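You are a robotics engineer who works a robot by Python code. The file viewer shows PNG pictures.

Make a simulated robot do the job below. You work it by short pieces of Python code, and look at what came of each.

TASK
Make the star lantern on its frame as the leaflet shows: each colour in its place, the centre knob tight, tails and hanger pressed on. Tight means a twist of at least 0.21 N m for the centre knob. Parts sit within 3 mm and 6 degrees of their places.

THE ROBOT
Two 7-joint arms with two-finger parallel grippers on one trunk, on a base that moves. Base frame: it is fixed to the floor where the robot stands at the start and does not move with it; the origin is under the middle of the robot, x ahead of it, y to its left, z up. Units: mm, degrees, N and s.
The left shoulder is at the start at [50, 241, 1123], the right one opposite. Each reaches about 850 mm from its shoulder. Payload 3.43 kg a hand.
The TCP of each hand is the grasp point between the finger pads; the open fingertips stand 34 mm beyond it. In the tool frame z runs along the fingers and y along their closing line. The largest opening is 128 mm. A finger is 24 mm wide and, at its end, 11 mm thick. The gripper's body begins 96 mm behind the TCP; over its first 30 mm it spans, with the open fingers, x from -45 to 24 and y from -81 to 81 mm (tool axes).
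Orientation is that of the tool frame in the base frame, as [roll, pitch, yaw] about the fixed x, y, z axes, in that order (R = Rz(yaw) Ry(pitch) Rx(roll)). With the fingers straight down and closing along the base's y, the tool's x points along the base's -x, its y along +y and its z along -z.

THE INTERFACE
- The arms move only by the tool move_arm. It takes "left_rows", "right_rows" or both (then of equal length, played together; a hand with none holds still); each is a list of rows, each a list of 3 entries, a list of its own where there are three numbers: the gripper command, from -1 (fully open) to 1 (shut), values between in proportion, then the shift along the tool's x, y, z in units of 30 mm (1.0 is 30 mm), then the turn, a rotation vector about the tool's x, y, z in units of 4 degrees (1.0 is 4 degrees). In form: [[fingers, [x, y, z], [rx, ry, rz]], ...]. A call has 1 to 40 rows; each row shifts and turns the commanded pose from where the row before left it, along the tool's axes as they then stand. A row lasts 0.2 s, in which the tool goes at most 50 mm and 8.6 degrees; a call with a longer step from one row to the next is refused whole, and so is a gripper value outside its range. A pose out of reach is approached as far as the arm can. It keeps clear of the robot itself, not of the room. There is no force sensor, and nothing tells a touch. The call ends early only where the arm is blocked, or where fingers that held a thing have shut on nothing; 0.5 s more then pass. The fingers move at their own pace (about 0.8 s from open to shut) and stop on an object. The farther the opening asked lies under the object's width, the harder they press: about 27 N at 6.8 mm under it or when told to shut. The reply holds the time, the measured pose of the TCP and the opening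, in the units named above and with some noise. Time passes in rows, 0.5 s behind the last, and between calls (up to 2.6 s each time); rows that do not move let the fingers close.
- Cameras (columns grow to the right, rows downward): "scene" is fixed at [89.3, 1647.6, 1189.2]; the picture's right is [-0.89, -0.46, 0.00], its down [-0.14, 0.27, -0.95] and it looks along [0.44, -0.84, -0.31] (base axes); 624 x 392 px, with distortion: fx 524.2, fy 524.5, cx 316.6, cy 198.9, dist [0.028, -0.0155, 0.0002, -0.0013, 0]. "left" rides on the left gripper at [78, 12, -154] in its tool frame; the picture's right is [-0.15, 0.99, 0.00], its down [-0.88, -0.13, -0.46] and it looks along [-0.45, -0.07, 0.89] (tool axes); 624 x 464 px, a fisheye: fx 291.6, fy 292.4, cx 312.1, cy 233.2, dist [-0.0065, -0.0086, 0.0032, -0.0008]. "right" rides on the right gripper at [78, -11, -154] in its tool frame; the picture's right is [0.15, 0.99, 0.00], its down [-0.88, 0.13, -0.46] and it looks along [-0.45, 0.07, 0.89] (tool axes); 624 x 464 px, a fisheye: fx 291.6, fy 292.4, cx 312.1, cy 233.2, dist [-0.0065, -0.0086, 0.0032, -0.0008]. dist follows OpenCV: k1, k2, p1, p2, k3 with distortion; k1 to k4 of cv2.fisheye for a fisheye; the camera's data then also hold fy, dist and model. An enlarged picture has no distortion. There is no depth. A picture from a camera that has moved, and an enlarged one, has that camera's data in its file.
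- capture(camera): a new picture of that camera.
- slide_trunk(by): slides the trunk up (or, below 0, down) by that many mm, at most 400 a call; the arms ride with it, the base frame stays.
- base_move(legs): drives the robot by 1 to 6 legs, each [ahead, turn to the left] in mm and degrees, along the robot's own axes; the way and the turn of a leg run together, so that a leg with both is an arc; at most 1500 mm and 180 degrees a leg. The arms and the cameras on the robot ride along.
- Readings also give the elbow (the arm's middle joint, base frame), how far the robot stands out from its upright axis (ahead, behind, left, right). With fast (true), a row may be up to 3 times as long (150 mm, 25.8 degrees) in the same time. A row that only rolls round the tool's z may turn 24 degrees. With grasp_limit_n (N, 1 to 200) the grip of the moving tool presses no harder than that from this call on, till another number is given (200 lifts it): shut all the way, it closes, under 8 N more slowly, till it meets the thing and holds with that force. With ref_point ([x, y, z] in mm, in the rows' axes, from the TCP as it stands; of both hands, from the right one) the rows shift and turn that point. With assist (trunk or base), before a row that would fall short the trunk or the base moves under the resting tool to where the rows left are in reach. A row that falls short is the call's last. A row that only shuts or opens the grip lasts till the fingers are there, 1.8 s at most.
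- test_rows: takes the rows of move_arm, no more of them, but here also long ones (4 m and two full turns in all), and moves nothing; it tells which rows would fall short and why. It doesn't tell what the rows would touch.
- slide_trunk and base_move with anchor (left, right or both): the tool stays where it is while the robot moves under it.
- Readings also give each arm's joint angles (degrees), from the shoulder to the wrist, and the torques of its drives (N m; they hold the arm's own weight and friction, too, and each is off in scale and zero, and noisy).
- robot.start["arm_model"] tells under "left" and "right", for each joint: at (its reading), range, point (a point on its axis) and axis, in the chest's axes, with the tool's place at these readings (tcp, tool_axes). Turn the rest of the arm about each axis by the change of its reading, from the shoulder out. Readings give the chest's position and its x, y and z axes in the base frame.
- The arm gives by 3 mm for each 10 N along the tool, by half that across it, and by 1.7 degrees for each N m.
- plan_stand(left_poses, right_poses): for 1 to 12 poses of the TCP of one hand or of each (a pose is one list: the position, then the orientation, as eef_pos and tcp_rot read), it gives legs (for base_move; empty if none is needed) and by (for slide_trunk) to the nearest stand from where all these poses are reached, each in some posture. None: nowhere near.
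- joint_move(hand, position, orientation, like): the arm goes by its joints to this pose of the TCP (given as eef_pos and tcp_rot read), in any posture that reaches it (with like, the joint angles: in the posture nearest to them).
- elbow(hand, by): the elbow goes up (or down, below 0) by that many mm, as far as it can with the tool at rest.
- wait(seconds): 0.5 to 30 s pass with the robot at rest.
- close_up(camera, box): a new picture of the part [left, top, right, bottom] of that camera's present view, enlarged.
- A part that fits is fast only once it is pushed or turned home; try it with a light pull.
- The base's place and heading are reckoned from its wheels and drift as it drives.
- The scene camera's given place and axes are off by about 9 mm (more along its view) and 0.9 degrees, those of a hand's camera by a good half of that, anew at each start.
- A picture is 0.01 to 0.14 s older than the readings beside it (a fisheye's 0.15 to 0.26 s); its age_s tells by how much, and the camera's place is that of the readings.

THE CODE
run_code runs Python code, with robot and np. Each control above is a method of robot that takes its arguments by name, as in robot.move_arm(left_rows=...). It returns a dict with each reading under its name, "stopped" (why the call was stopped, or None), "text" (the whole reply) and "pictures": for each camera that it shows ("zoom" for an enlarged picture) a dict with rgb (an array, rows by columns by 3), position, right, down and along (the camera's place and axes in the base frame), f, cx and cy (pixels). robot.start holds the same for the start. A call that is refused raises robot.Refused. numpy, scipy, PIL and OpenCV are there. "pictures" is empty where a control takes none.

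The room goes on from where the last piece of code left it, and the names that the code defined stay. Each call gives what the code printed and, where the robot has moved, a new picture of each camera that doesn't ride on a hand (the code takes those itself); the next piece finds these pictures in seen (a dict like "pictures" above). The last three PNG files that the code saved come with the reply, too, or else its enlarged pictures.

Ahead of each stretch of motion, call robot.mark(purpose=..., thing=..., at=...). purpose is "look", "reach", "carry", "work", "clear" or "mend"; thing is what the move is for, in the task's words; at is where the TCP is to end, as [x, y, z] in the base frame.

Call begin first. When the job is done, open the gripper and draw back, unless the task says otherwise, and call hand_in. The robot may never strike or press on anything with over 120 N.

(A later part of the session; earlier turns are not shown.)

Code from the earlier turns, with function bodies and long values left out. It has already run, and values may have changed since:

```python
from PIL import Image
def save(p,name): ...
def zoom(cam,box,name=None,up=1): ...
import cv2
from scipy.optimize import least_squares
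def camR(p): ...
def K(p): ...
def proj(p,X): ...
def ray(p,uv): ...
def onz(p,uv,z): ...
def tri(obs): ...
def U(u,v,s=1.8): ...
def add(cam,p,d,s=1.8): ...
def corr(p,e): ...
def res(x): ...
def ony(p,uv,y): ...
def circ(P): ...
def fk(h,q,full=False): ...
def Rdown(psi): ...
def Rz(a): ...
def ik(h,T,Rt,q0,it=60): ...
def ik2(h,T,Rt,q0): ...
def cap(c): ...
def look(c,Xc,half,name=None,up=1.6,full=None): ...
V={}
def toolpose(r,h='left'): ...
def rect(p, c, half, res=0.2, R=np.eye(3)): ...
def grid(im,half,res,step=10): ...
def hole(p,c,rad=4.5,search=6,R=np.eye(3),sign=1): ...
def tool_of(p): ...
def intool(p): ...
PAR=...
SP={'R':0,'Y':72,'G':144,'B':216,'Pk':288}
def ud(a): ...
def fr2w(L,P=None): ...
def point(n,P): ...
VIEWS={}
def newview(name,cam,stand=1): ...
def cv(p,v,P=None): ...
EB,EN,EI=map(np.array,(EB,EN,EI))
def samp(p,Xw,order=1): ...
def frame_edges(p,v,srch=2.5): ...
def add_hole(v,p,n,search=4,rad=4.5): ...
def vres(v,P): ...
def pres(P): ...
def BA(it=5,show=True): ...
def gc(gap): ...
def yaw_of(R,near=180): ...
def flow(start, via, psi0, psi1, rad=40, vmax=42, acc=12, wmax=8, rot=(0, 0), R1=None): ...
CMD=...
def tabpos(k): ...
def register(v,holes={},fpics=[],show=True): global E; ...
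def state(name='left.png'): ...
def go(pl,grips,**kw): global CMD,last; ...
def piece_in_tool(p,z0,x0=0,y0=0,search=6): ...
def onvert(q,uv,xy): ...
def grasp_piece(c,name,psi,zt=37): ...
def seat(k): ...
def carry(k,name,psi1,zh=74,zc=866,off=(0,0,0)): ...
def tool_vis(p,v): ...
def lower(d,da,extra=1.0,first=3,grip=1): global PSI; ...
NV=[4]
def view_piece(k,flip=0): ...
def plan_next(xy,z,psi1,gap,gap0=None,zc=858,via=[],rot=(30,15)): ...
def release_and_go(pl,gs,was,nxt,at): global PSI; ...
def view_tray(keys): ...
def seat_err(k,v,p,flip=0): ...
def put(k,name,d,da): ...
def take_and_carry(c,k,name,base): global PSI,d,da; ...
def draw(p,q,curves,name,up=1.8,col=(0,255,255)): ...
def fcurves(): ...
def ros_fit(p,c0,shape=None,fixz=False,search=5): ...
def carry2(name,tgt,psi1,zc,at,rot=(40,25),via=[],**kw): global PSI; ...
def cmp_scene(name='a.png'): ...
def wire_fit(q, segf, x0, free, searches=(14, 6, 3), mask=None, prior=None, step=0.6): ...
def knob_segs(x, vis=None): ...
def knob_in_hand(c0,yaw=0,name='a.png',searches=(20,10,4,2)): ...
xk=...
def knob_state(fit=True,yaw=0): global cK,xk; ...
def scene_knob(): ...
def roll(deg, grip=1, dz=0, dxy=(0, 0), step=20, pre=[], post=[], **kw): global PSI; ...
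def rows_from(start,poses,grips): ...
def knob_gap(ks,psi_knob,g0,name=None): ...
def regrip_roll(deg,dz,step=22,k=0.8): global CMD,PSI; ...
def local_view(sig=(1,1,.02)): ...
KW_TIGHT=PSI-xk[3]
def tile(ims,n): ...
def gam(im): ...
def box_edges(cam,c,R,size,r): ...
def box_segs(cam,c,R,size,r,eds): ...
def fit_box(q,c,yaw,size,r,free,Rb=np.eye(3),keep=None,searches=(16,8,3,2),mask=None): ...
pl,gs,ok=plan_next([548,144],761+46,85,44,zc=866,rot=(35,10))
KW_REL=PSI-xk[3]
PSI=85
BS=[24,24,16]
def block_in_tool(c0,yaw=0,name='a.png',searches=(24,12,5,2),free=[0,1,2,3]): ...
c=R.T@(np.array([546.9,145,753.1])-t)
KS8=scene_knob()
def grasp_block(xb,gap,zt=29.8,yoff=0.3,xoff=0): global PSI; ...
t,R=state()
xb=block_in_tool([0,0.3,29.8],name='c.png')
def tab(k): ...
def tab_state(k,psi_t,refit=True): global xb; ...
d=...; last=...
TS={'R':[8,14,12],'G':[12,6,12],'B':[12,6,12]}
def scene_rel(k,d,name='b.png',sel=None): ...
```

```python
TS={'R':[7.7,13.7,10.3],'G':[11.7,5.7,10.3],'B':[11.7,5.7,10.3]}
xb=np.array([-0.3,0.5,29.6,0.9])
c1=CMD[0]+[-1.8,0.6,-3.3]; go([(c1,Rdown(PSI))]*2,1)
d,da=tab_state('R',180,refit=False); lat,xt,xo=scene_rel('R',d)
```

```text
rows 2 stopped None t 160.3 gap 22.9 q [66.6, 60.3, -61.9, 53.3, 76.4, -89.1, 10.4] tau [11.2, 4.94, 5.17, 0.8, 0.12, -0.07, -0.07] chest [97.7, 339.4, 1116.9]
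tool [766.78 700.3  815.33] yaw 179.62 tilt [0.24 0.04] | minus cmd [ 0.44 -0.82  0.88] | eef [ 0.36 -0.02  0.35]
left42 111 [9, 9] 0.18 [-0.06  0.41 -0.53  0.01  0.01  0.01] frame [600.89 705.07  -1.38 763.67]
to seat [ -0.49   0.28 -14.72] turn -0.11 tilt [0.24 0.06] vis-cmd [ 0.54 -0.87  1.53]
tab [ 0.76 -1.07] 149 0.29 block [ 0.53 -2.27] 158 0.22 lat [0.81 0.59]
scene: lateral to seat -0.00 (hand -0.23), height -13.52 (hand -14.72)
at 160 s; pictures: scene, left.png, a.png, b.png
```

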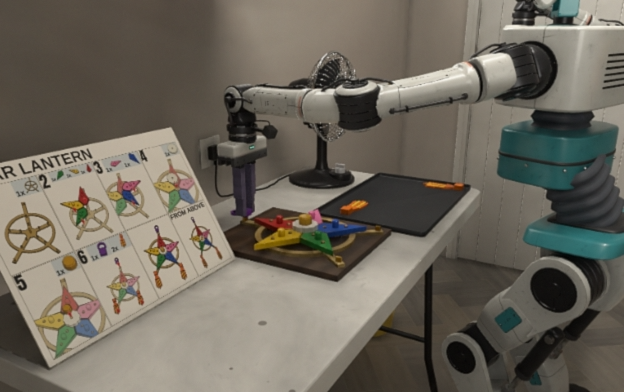

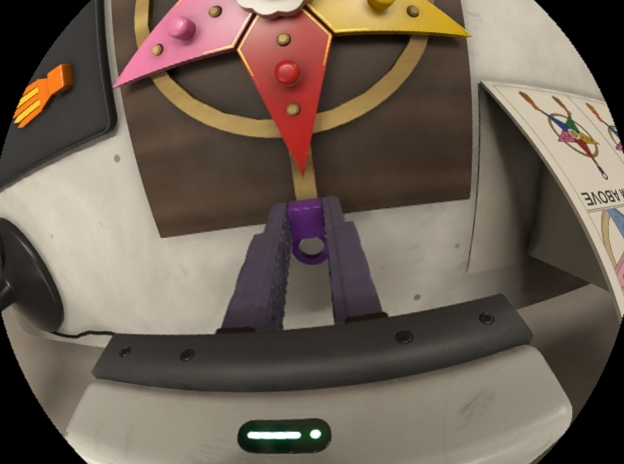

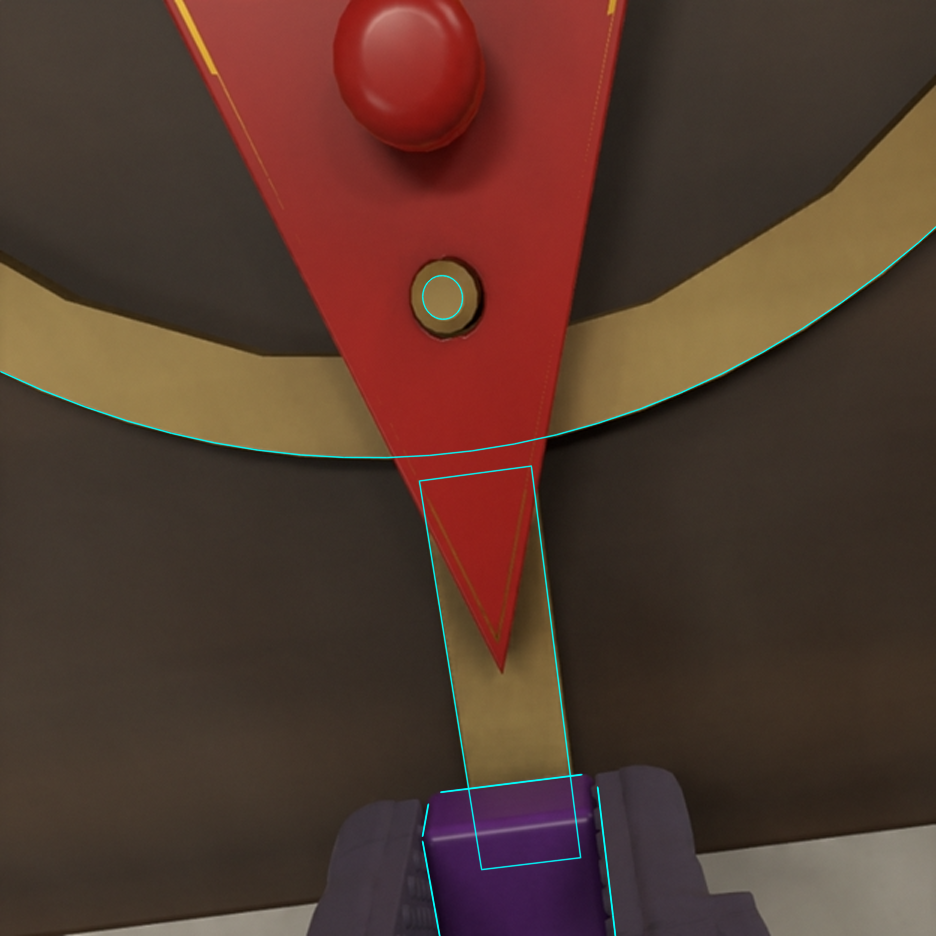

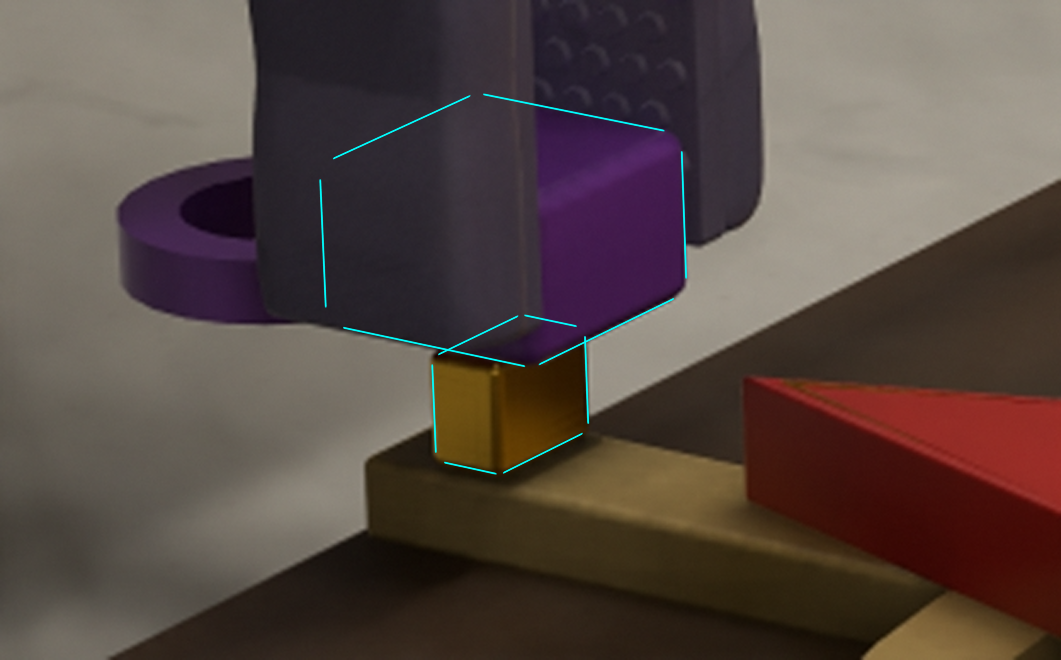

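```python
import inspect
def scene_rel(k,d,name='b.png'):
    p=look('scene',tab(k)+[0,0,10],32); q=cv(p,'scene'); vw=tab(k)-q['position']; lat=np.cross([0,0,1],vw); lat/=np.linalg.norm(lat); Rf=Rz(PAR['frame'][2]); cam=q['position']
    def one(c,size,r,mask,searches):
        eds=box_edges(cam,c,Rf,size,r); sg=lambda x:box_segs(cam,c+lat*x[0]+[0,0,x[1]],Rf,size,r,eds)
        x,n_,m_=wire_fit(q,sg,[0,0],[0,1],searches=searches,step=.3,mask=mask); return x,n_,m_,sg(x)
    cb=tab(k)-d+[0,0,8]; tt=cb+[0,0,xb[2]]
    def unhidden(P_):
        ok=np.ones(len(P_),bool)
        for s_ in np.arange(0,60,1.):
            Q=(P_-vw/np.linalg.norm(vw)*s_-tt)@Rf; ok&=~((np.abs(Q[:,0])<13.5)&(Q[:,1]>10.5)&(Q[:,1]<24)&(Q[:,2]>-35))
        return ok
    St=[]
    if d[2]<-9: xt,nt,mt,St=one(tab(k)+[0,0,5.15],TS[k],1.0,None,(8,4,2)); TABFIX[k]=tab(k)+lat*xt[0]+[0,0,xt[1]]
    xo,no,mo,So=one(cb,BS,2.0,unhidden,(20,10,5,2))
    e=TABFIX[k]-(cb+lat*xo[0]+[0,0,xo[1]-8]); e=e-vw*((e-d)[:2]@vw[:2])/(vw[:2]@vw[:2])
    print('scene: lateral to seat %.2f (hand %.2f), height %.2f (hand %.2f)'%(e@lat,d@lat,e[2],d[2]),'lat',lat[:2],no,mo)
    draw(p,q,list(St)+list(So),name,1.7); return lat,e
TABFIX={'R':tab('R')+lat*0.76+[0,0,-0.22]}
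def force(tau0,q=None):
    q=q or last['left_joint angles']; t,R,P,A=fk('left',q,True); J=np.cross(A,t+R[:,2]*34-P); w=1/np.array([.5,.6,.4,.4,.08,.08,.1])
    F=np.linalg.lstsq(J*w[:,None],(np.array(last['left_joint torques'])-tau0)*w,rcond=None)[0]; return np.array(last['chest axes']).T@F
TAU0=np.array([11.0,5.07,5.09,1.14,0.1,-0.05,-0.04])
robot.mark(purpose='work',thing='hanger',at=(CMD[0]+[0,0,-13]).tolist())
c0=CMD[0]+[-0.35,0.45,0]; go([(c0+[0,0,z],Rdown(PSI)) for z in(-1.2,-4,-7,-10,-12.7)],1); print('F',force(TAU0))
d,da=tab_state('R',180); lat,e=scene_rel('R',d)
```

```text
rows 5 stopped None t 161.6 gap 22.9 q [65.2, 60.0, -61.8, 52.6, 76.5, -87.6, 10.0] tau [10.04, 4.92, 4.68, 0.71, -0.07, 0.05, -0.03] chest [97.4, 339.2, 1116.9]
F [ 0.  0. -0.]
tool [765.77 702.   801.82] yaw 179.69 tilt [0.16 0.01] | minus cmd [-0.22  0.43  0.07] | eef [ 0.51 -0.97  1.15]
left43 108 [9, 7] 0.13 [-0.33  1.03 -1.07  0.   -0.01 -0.01] frame [600.61 705.36  -1.35 763.67]
block [-0.64  0.67 30.26  0.62] 259 0.27
to seat [-0.31 -0.81 -1.31] turn -0.43 tilt [ 0.16 -0.  ] vis-cmd [0.14 0.02 1.49]
scene: lateral to seat -0.09 (hand -0.73), height -0.83 (hand -1.31) lat [0.81 0.59] 154 0.32
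at 162 s; pictures: scene, left.png, a.png, b.png
```

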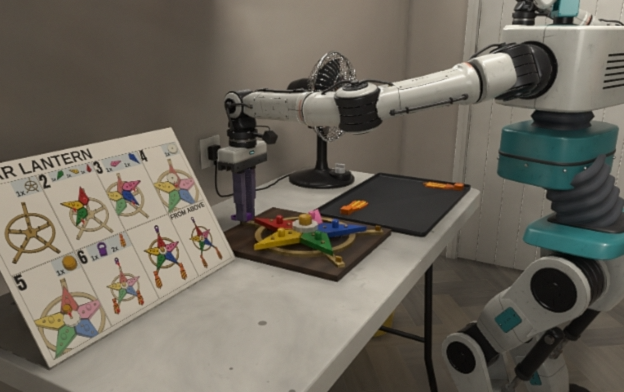

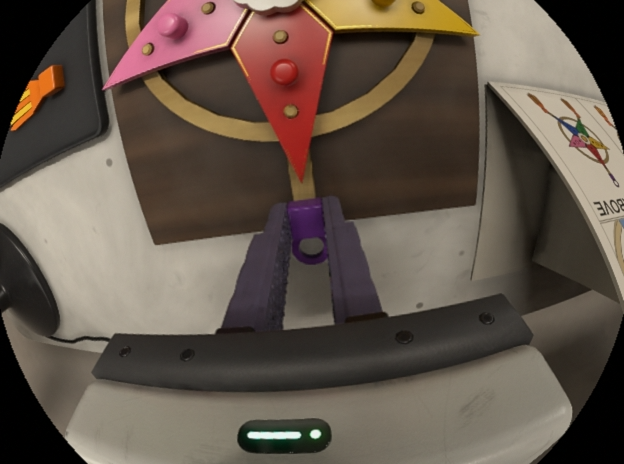

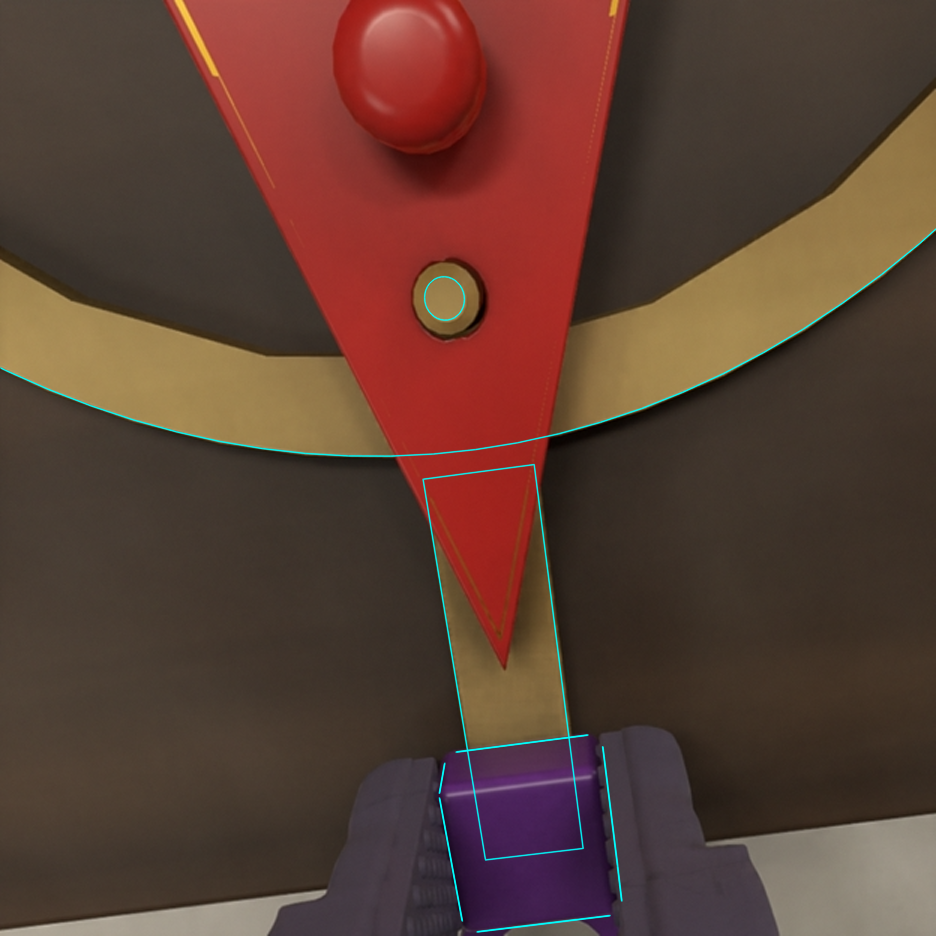

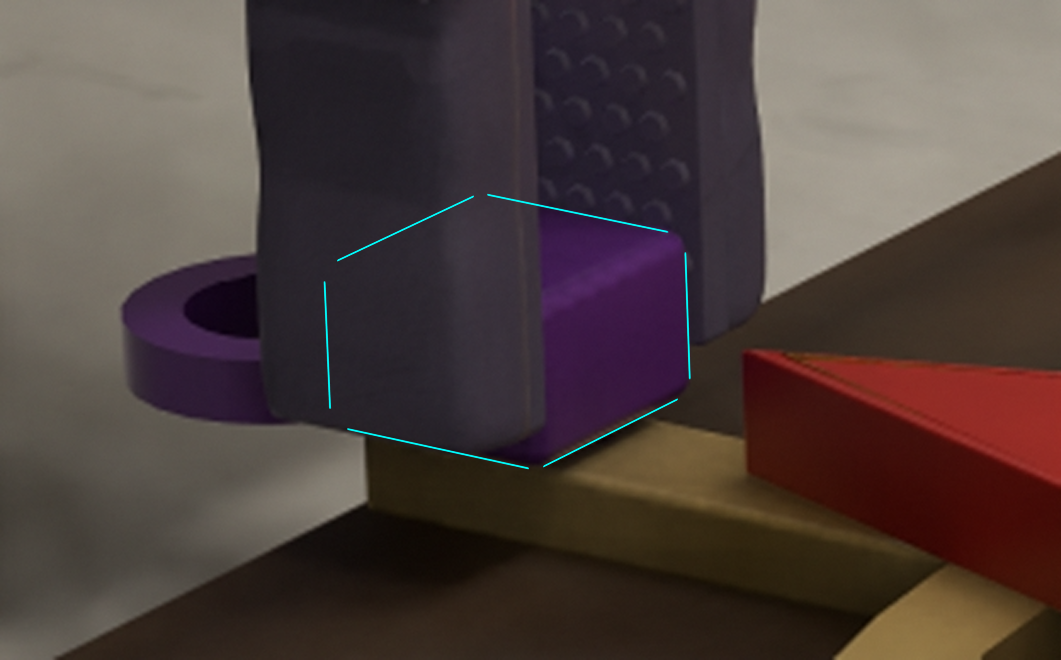

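```python
def shot(k): return look('scene',TABFIX[k]+[0,0,10],32)
def shifts(a,b,boxes):
    out={}
    ga,gb=[cv2.cvtColor(p['rgb'],cv2.COLOR_RGB2GRAY).astype(np.float32) for p in(a,b)]; sc=np.linalg.norm(a['position']-CMD[0])/a['f']
    for n,(l,t,r,bt) in boxes.items():
        m=cv2.matchTemplate(b['rgb'],a['rgb'][t:bt,l:r],cv2.TM_CCOEFF_NORMED); sub=m[max(1,t-45):t+45,max(1,l-20):l+20]; i,j=np.unravel_index(sub.argmax(),sub.shape); i+=max(1,t-45);j+=max(1,l-20); i=min(i,m.shape[0]-2);j=min(j,m.shape[1]-2)
        di=(m[i-1,j]-m[i+1,j])/(2*(m[i-1,j]-2*m[i,j]+m[i+1,j]));dj=(m[i,j-1]-m[i,j+1])/(2*(m[i,j-1]-2*m[i,j]+m[i,j+1]))
        out[n]=(round(float((j+dj-l)*sc),2),round(float(-(i+di-t)*sc),2),round(float(m[i,j]),2))
    print('right/up mm',out); return out
HB={'ring':(60,140,140,255),'block':(370,130,412,240),'finger':(420,120,460,215),'frame':(425,195,500,290)}
H0=shot('R'); ZH=CMD[0][2]
c0=CMD[0]+[0,-0.3,0]; go([(c0+[0,0,z],Rdown(PSI)) for z in(-3,-5.5,-7.5,-7.5)],1); print('F',force(TAU0)*1000)
H1=shot('R'); shifts(H0,H1,HB); d,da=tab_state('R',180); Image.fromarray(np.hstack([H0['rgb'],H1['rgb']])).save('b.png')
```

```text
rows 4 stopped None t 162.5 gap 23.1 q [64.9, 59.8, -61.6, 52.1, 76.5, -87.2, 9.7] tau [5.09, 2.91, 1.6, -0.32, -0.09, 0.22, -0.04] chest [96.9, 338.9, 1118.3]
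F [  1.18   0.51 -14.51]
right/up mm {'ring': (0.01, -0.85, 1.0), 'block': (0.18, -0.62, 0.9), 'finger': (0.07, -0.06, 0.95), 'frame': (-0.08, -0.02, 0.99)}
tool [766.47 701.79 801.68] yaw 179.60 tilt [0.35 0.01] | minus cmd [0.48 0.51 7.43] | eef [0.31 0.13 7.55]
left44 106 [9, 6] 0.11 [-0.46 -0.16  0.11 -0.   -0.01 -0.02] frame [600.73 705.68  -1.41 763.67]
block [-0.63  0.65 30.21  0.57] 256 0.35
to seat [-0.49 -0.37  0.36] turn -0.45 tilt [ 0.35 -0.01] vis-cmd [0.32 0.04 7.26]
at 163 s; pictures: scene, left.png, a.png, b.png
```

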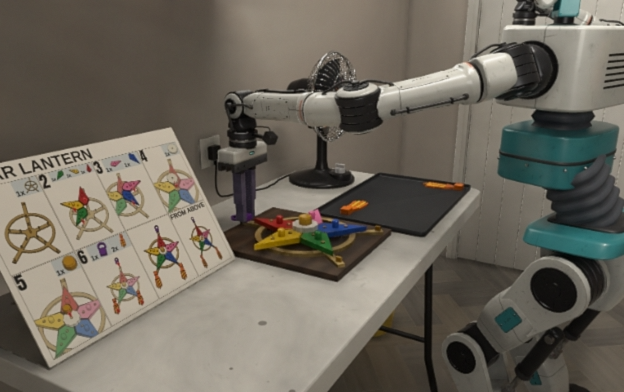

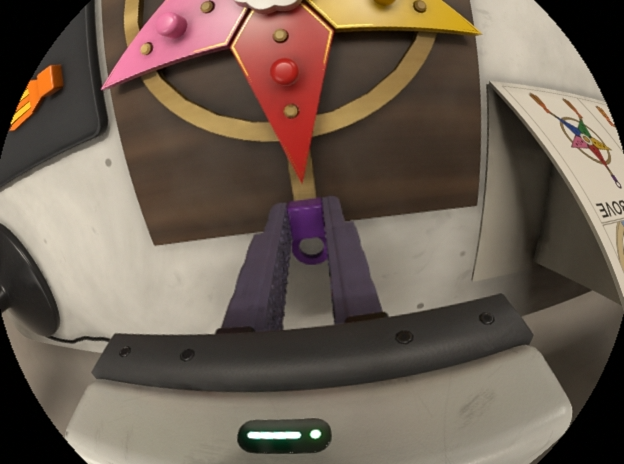

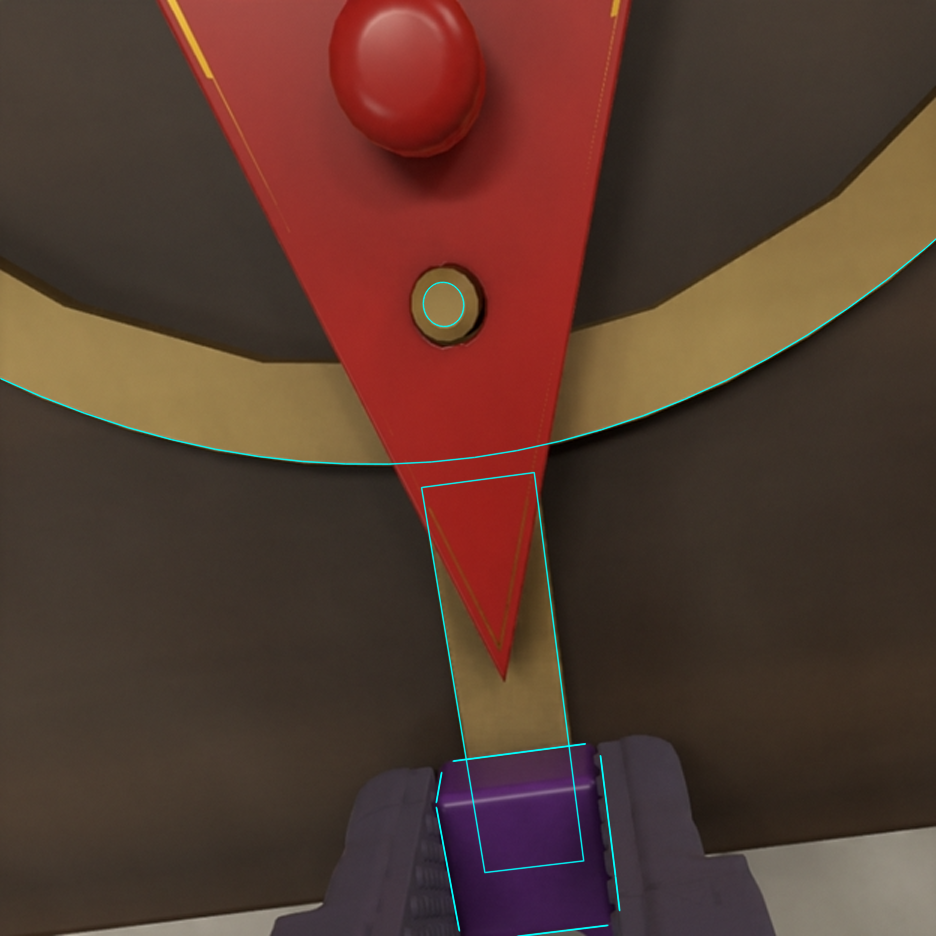

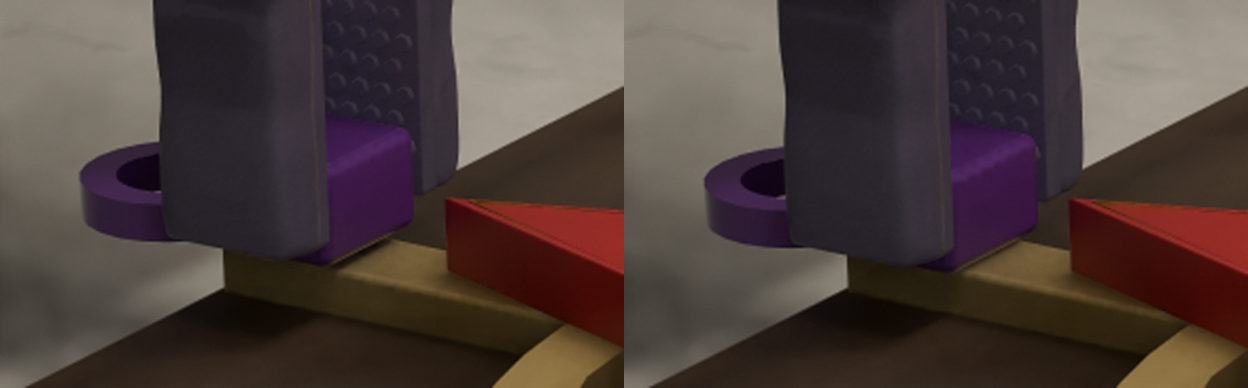

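```python
HB={'ring':(60,140,140,255),'frame':(440,190,520,290),'arm':(215,270,330,310)}
c0=CMD[0].copy(); go([(np.r_[c0[:2],ZH+z],Rdown(PSI)) for z in(-2.5,0.3,1.5,1.5)],1); print('F',force(TAU0)*1000)
H2=shot('R'); shifts(H1,H2,HB); Image.fromarray(np.hstack([H1['rgb'],H2['rgb']])).save('b.png')
```

```text
rows 4 stopped None t 163.4 gap 23.1 q [65.0, 59.9, -61.5, 52.6, 76.4, -87.5, 10.0] tau [10.71, 6.06, 4.97, 1.4, 0.09, 0.11, -0.02] chest [97.5, 340.6, 1118.1]
F [ 0.54  0.06 -0.51]
right/up mm {'ring': (0.02, -0.01, 1.0), 'frame': (0.02, 0.02, 1.0), 'arm': (-0.01, 0.01, 1.0)}
at 163 s; pictures: scene, b.png
```

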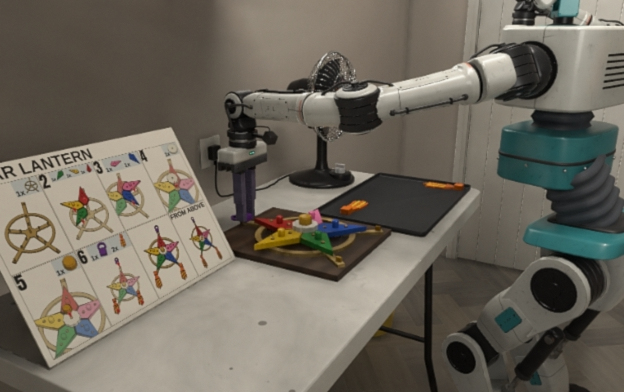

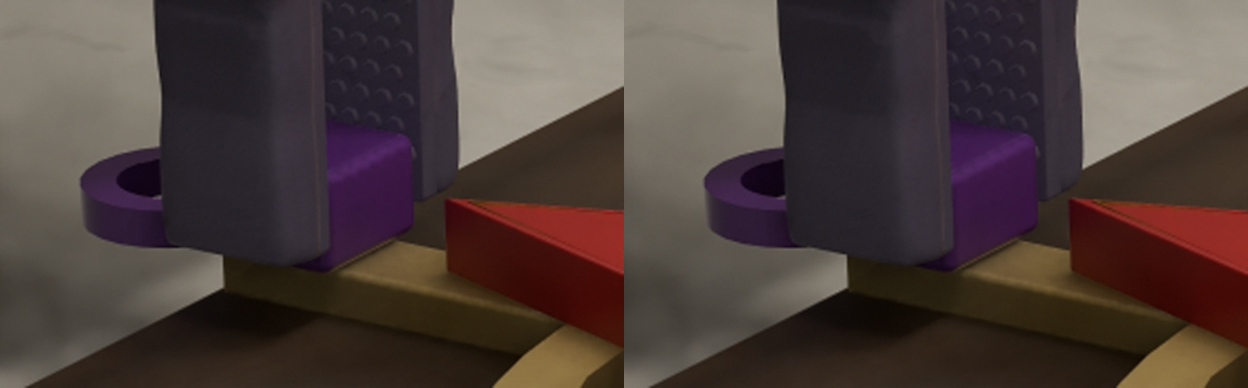

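```python
go([(np.r_[c0[:2],ZH+z],Rdown(PSI)) for z in(4.0,4.0)],1); print('F',force(TAU0)*1000)
H3=shot('R'); shifts(H1,H3,HB); Image.fromarray(np.hstack([H1['rgb'],H3['rgb']])).save('b.png')
```

```text
rows 2 stopped None t 164.0 gap 23.1 q [64.8, 60.5, -61.4, 53.7, 76.4, -87.5, 10.5] tau [11.78, 5.55, 5.62, 1.62, 0.38, -0.48, -0.04] chest [97.8, 340.8, 1118.2]
F [-1.79 -0.69  3.12]
right/up mm {'ring': (0.07, 1.8, 1.0), 'frame': (0.16, 1.53, 0.99), 'arm': (0.29, 0.23, 0.89)}
at 164 s; pictures: scene, b.png
```

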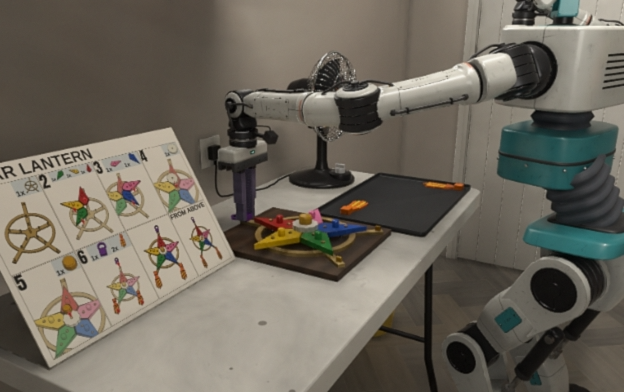

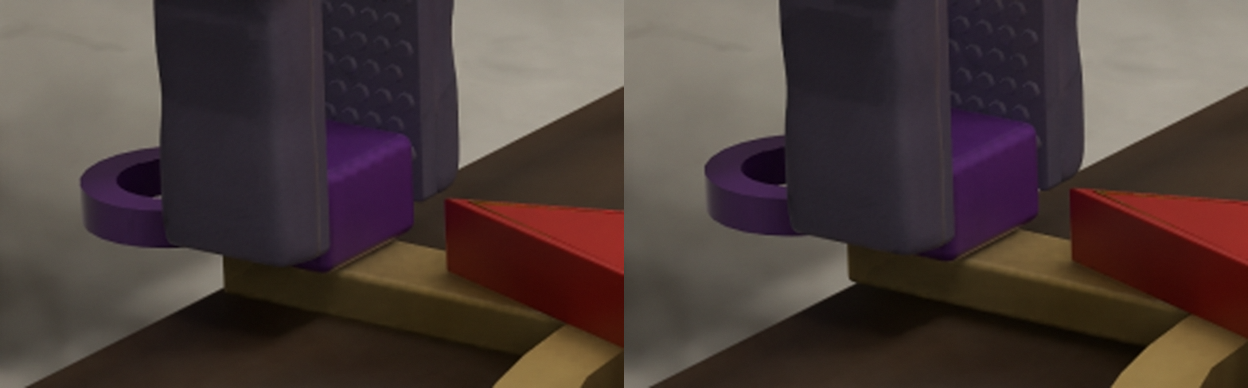

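```python
go([(np.r_[c0[:2],ZH+z],Rdown(PSI)) for z in(1.0,-1.5)],1); print('F',force(TAU0)*1000); shifts(H1,shot('R'),HB)
pl,gs,ok=plan_next([600,490.5],753.1+54,89.1,44,zc=848,rot=(30,10))
s=tab('B'); pl2=flow(pl[-1],[[600,490,850],[s[0],s[1],850],[s[0],s[1],790]],89,-1,vmax=100,wmax=15,acc=60); t2=robot.test_rows(left_rows=rows_from(CMD,pl+pl2,0))['text']; print(t2)
if ok and t2.startswith('every'):
    release_and_go(pl+pl[-1:],gs+gs[-1:],'hanger','first tail',[599,491,783]); PSI=89.1
    t,R=state(); c=R.T@(np.array([598.9,491.4,753.1])-t); print(c); xb=block_in_tool(c); H4=shot('R'); save(H4,'b.png')
```

```text
rows 2 stopped None t 164.5 gap 23.1 q [64.7, 60.1, -61.4, 52.9, 76.3, -87.4, 10.2] tau [8.61, 4.09, 3.96, 1.1, 0.7, -0.38, -0.05] chest [97.3, 340.5, 1118.4]
F [-1.62 -1.82 -4.44]
right/up mm {'ring': (0.35, -0.07, 1.0), 'frame': (0.33, -0.02, 0.99), 'arm': (0.32, 0.11, 0.99)}
17 every row is in reach
every row is in reach
rows 1 stopped None t 165.3 gap 44.1 q [64.8, 59.7, -61.4, 52.1, 76.5, -87.5, 9.7] tau [11.56, 5.12, 4.95, 0.77, 0.06, -0.15, -0.05] chest [97.5, 340.6, 1118.2]
rows 17 stopped None t 168.9 gap 44.1 q [60.2, 63.5, -68.1, 109.9, 76.3, -89.7, -26.8] tau [9.41, 4.15, 6.41, 1.0, 0.14, -0.18, 0.01] chest [97.9, 339.3, 1119.6]
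tool [598.   489.65 806.53] yaw 88.82 tilt [-0.15 -0.  ] | minus cmd [-2.   -0.85 -0.57] | eef [-2.5 -0.2 -1.5]
[ 1.77  1.   53.43]
block [ 0.44  0.94 53.13  0.02] 260 0.15
at 169 s; pictures: scene, left.png, a.png, b.png
```

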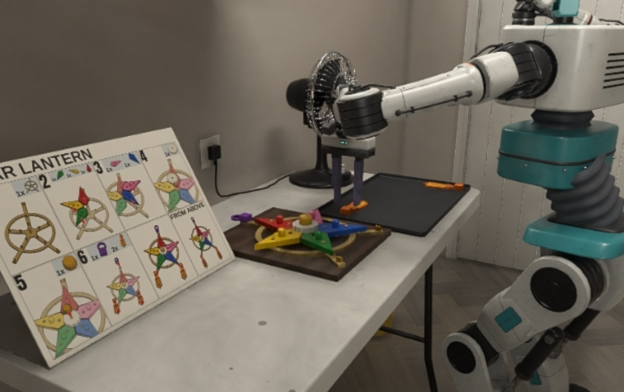

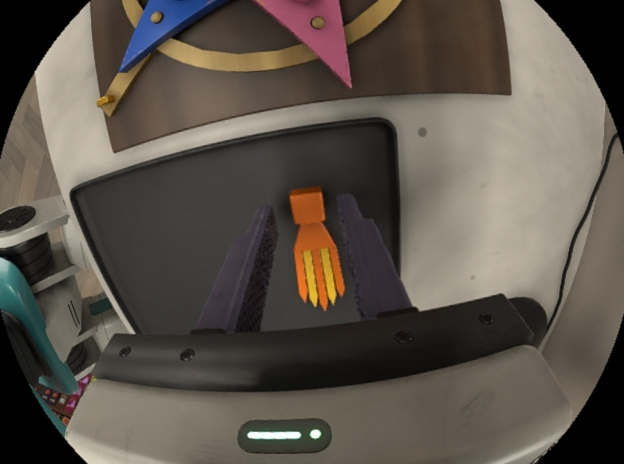

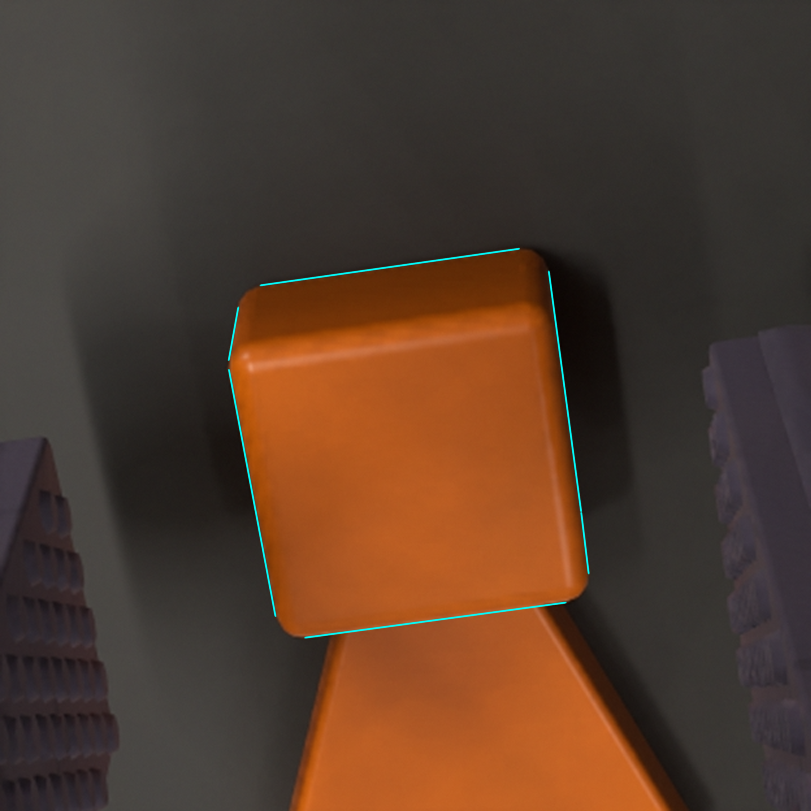

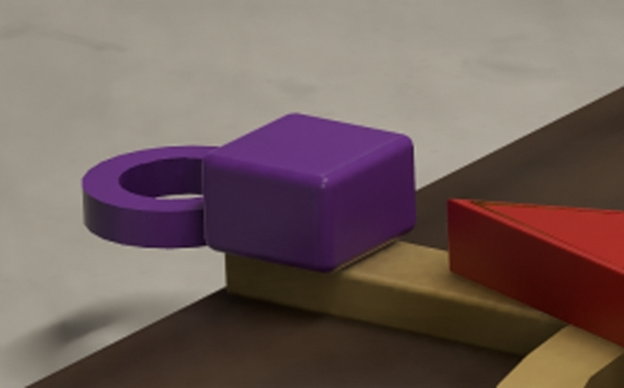

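```python
def block_in_tool(c0,yaw=0,name='a.png',searches=(24,12,5,2),free=[0,1,2,3],held=True):
    t,R=tool_of(cap('left')); p=look('left',t+R@np.array(c0,float),30); q=intool(p)
    keep=(lambda e:not(e[0]==0 and e[3]==1)) if held else None
    x,n_,m_,S=fit_box(q,c0,yaw,BS,2.0,[0,1],searches=searches[:2],keep=keep)
    x,n_,m_,S=fit_box(q,x[:3],yaw,BS,2.0,free,searches=searches[1:],keep=keep); print('block',x[:4],n_,m_); draw(p,q,S,name,1.3); return x[:4]
block_in_tool(xb[:3],name=None)
grasp_block(xb,44); t,R=state(); xb=block_in_tool([0,0.3,29.8],name='c.png')
if 21<last['left_finger_gap']<25:
    psi=0+PAR['frame'][2]+xb[3]; tgt=tab('B')-Rdown(psi)@[xb[0],xb[1],0]+[1.0,-0.8,10.3+xb[2]+8+6]
    if carry2('first tail',tgt,psi,840,tab('B')+[0,0,38],rot=(30,20)):
        last=robot.wait(seconds=0.5); d,da=tab_state('B',0); lat,e=scene_rel('B',d); TAU0=np.array(last['left_joint torques'])
```

```text
block [-0.08  0.77 54.81 -0.38] 210 0.31
rows 5 stopped None t 171.0 gap 23.0 q [57.9, 62.8, -69.1, 108.3, 74.2, -86.9, -27.4] tau [9.51, 4.15, 6.33, 1.16, 0.01, -0.1, 0.0] chest [97.9, 339.3, 1119.6]
tool [599.27 491.87 783.86] yaw 88.87 tilt [-0.11  0.05] | minus cmd [-1.38  0.94  0.1 ] | eef [-0.15  0.07 -1.17]
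block [-1.29  0.53 31.33  0.74] 208 0.16
16 every row is in reach
rows 16 stopped None t 174.7 gap 23.0 q [53.8, 101.5, -73.4, 138.5, 80.0, -72.5, -120.7] tau [2.61, 6.57, 4.44, 0.21, -0.03, 0.03, -0.03] chest [97.7, 340.8, 1117.7]
tool [464.63 612.37 819.94] yaw 359.27 tilt [-0.05  0.33] | minus cmd [-1.73  1.21  0.64] | eef [-0.77 -0.16 -2.2 ]
left45 109 [4, 2] 0.11 [ 0.07 -0.99  1.86 -0.05  0.08  0.05] frame [600.72 705.72  -1.18 763.67]
block [-1.44  0.22 31.35  0.97] 205 0.39
to seat [  1.5   -1.11 -14.88] turn 0.53 tilt [-0.11  0.24] vis-cmd [-1.9   0.92 -1.4 ]
scene: lateral to seat 0.07 (hand 1.01), height -18.57 (hand -14.88) lat [0.93 0.36] 72 0.38
at 175 s; pictures: scene, left.png, a.png, b.png
```

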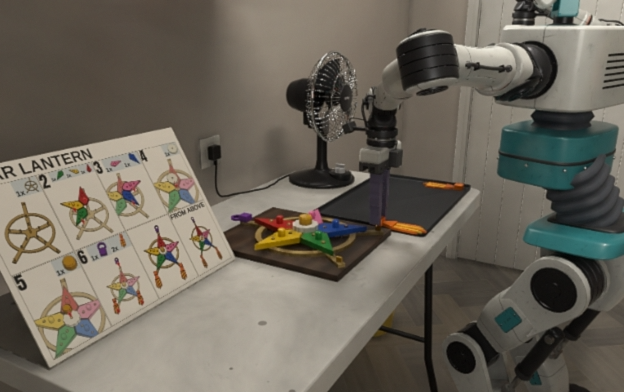

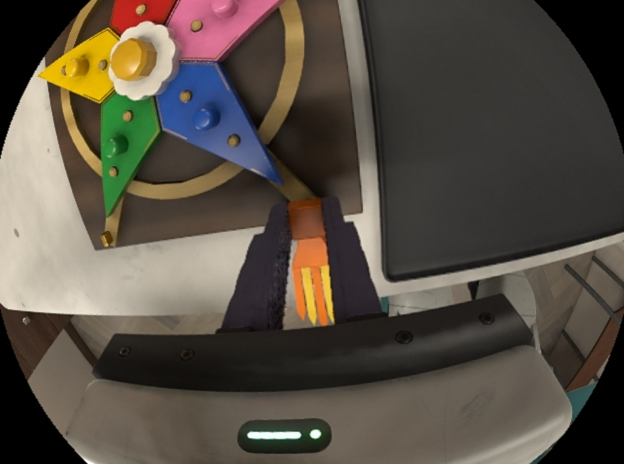

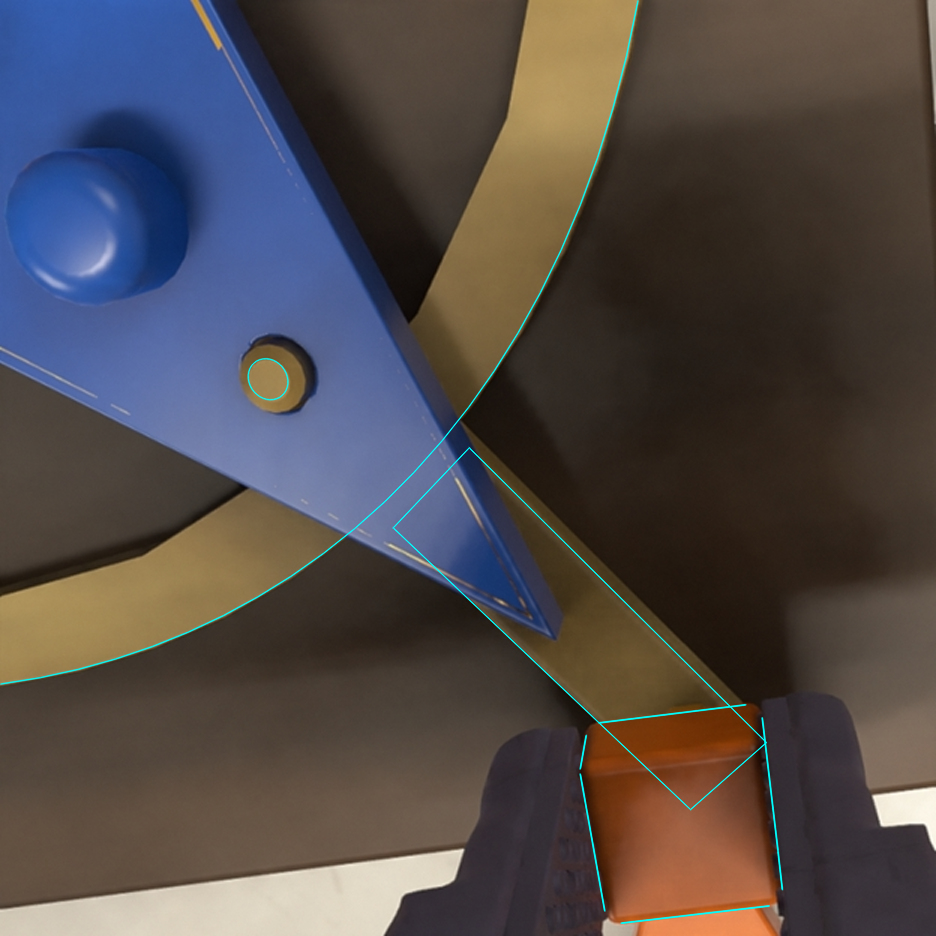

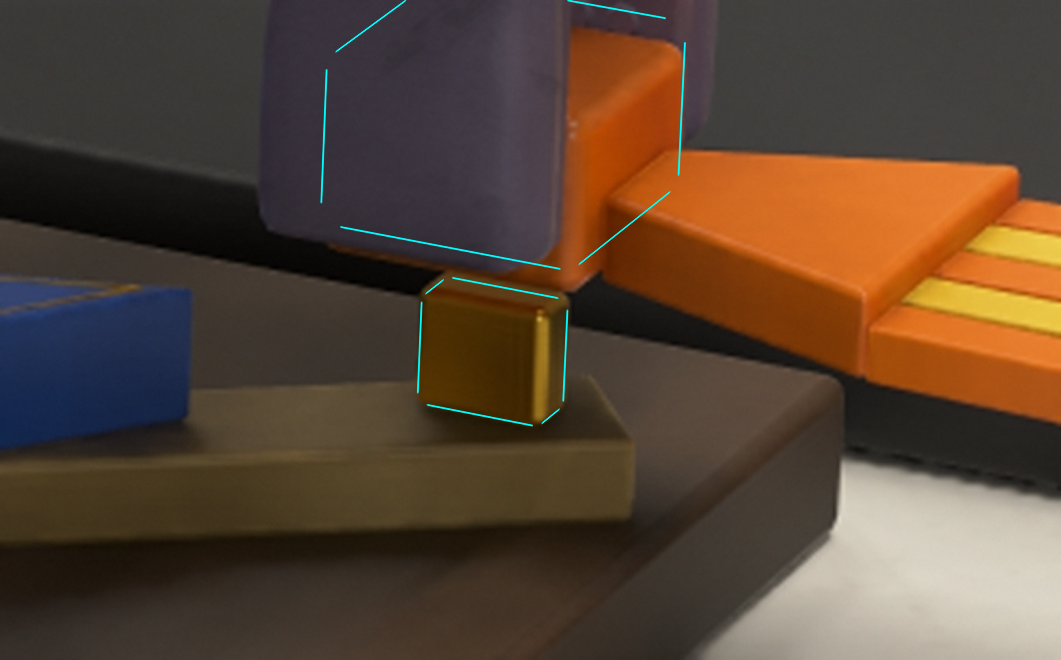

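```python
def scene_rel(k,d,name='b.png'):
    p=look('scene',tab(k)+[0,0,14],32); q=cv(p,'scene'); vw=tab(k)-q['position']; lat=np.cross([0,0,1],vw); lat/=np.linalg.norm(lat); Rf=Rz(PAR['frame'][2]); cam=q['position']
    def one(q,c,size,r,mask,searches,drop=None):
        eds=[e for e in box_edges(cam,c,Rf,size,r) if e!=drop]; sg=lambda x:box_segs(cam,c+lat*x[0]+[0,0,x[1]],Rf,size,r,eds)
        x,n_,m_=wire_fit(q,sg,[0,0],[0,1],searches=searches,step=.3,mask=mask); return x,n_,m_,sg(x)
    cb=tab(k)-d+[0,0,8]; tt=cb+[0,0,xb[2]]
    def unhidden(P_):
        ok=np.ones(len(P_),bool)
        for s_ in np.arange(0,60,1.):
            Q=(P_-vw/np.linalg.norm(vw)*s_-tt)@Rf; ok&=~((np.abs(Q[:,0])<13.5)&(Q[:,1]>10.5)&(Q[:,1]<24)&(Q[:,2]>-35))
        return ok|(P_[:,2]<P_[:,2].min()+.5)
    St=[]
    if d[2]<-14: xt,nt,mt,St=one(q,tab(k)+[0,0,5.15],TS[k],1.0,None,(8,4,2)); TABFIX[k]=tab(k)+lat*xt[0]+[0,0,xt[1]]
    q2=dict(q); f=q['rgb'].astype(float); o=np.clip((f[...,0]-1.6*f[...,1])/(f[...,0]+10)*600,0,200); q2['rgb']=np.dstack([o,o,o])
    xo,no,mo,So=one(q2,cb,BS,2.0,unhidden,(16,8,4,2),drop=(1,0,2,-1,-1))
    e=TABFIX[k]-(cb+lat*xo[0]+[0,0,xo[1]-8]); e=e-vw*((e-d)[:2]@vw[:2])/(vw[:2]@vw[:2])
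    print('scene: lateral to seat %.2f (hand %.2f), height %.2f (hand %.2f)'%(e@lat,d@lat,e[2],d[2]),'lat',lat[:2],no,mo)
    draw(p,q,list(St)+list(So),name,1.7); return lat,e
xb=block_in_tool([-0.8,0.4,29.7],0.6,name=None,searches=(8,5,3,2),free=[0,1,3])
d,da=tab_state('B',0,refit=False); lat,e=scene_rel('B',d,'c.png')
m=(d+e)/2
if np.linalg.norm((d-e)[:2])<1.0:
    c1=CMD[0]+[m[0],m[1],-3.8]; PSI+=da*0.7; go([(c1,Rdown(PSI))]*2,1)
    d,da=tab_state('B',0,refit=False); lat,e=scene_rel('B',d); TAU0=(TAU0+last['left_joint torques'])/2
```

```text
block [-0.63  0.59 29.7   0.11] 207 0.67
tool [464.63 612.37 819.94] yaw 359.27 tilt [-0.05  0.33] | minus cmd [-1.73  1.21  0.64] | eef [-0.77 -0.16 -2.2 ]
left46 110 [4, 2] 0.11 [ 0.07 -0.96  1.87 -0.05  0.08  0.04] frame [600.72 705.77  -1.17 763.67]
to seat [  0.73  -0.71 -16.54] turn -0.32 tilt [-0.11  0.24] vis-cmd [-1.91  0.92 -1.39]
scene: lateral to seat 0.16 (hand 0.43), height -16.70 (hand -16.54) lat [0.93 0.36] 115 0.28
rows 2 stopped None t 175.8 gap 23.0 q [53.4, 101.0, -73.8, 138.2, 79.3, -72.1, -120.4] tau [2.7, 5.66, 4.62, 0.58, 0.01, 0.0, -0.04] chest [97.6, 340.8, 1117.7]
tool [465.65 612.11 814.73] yaw 359.18 tilt [-0.04  0.3 ] | minus cmd [-1.31  1.71 -0.77] | eef [-1.27 -0.31 -0.7 ]
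left47 107 [2, 2] 0.13 [ 0.27  0.23  0.2  -0.03  0.04  0.01] frame [600.97 705.93  -1.28 763.67]
to seat [  0.01   0.   -13.33] turn -0.36 tilt [-0.08  0.26] vis-cmd [-1.75  1.38 -0.8 ]
scene: lateral to seat -0.32 (hand 0.01), height -12.91 (hand -13.33) lat [0.93 0.36] 117 0.11
at 176 s; pictures: scene, left.png, a.png, b.png
```

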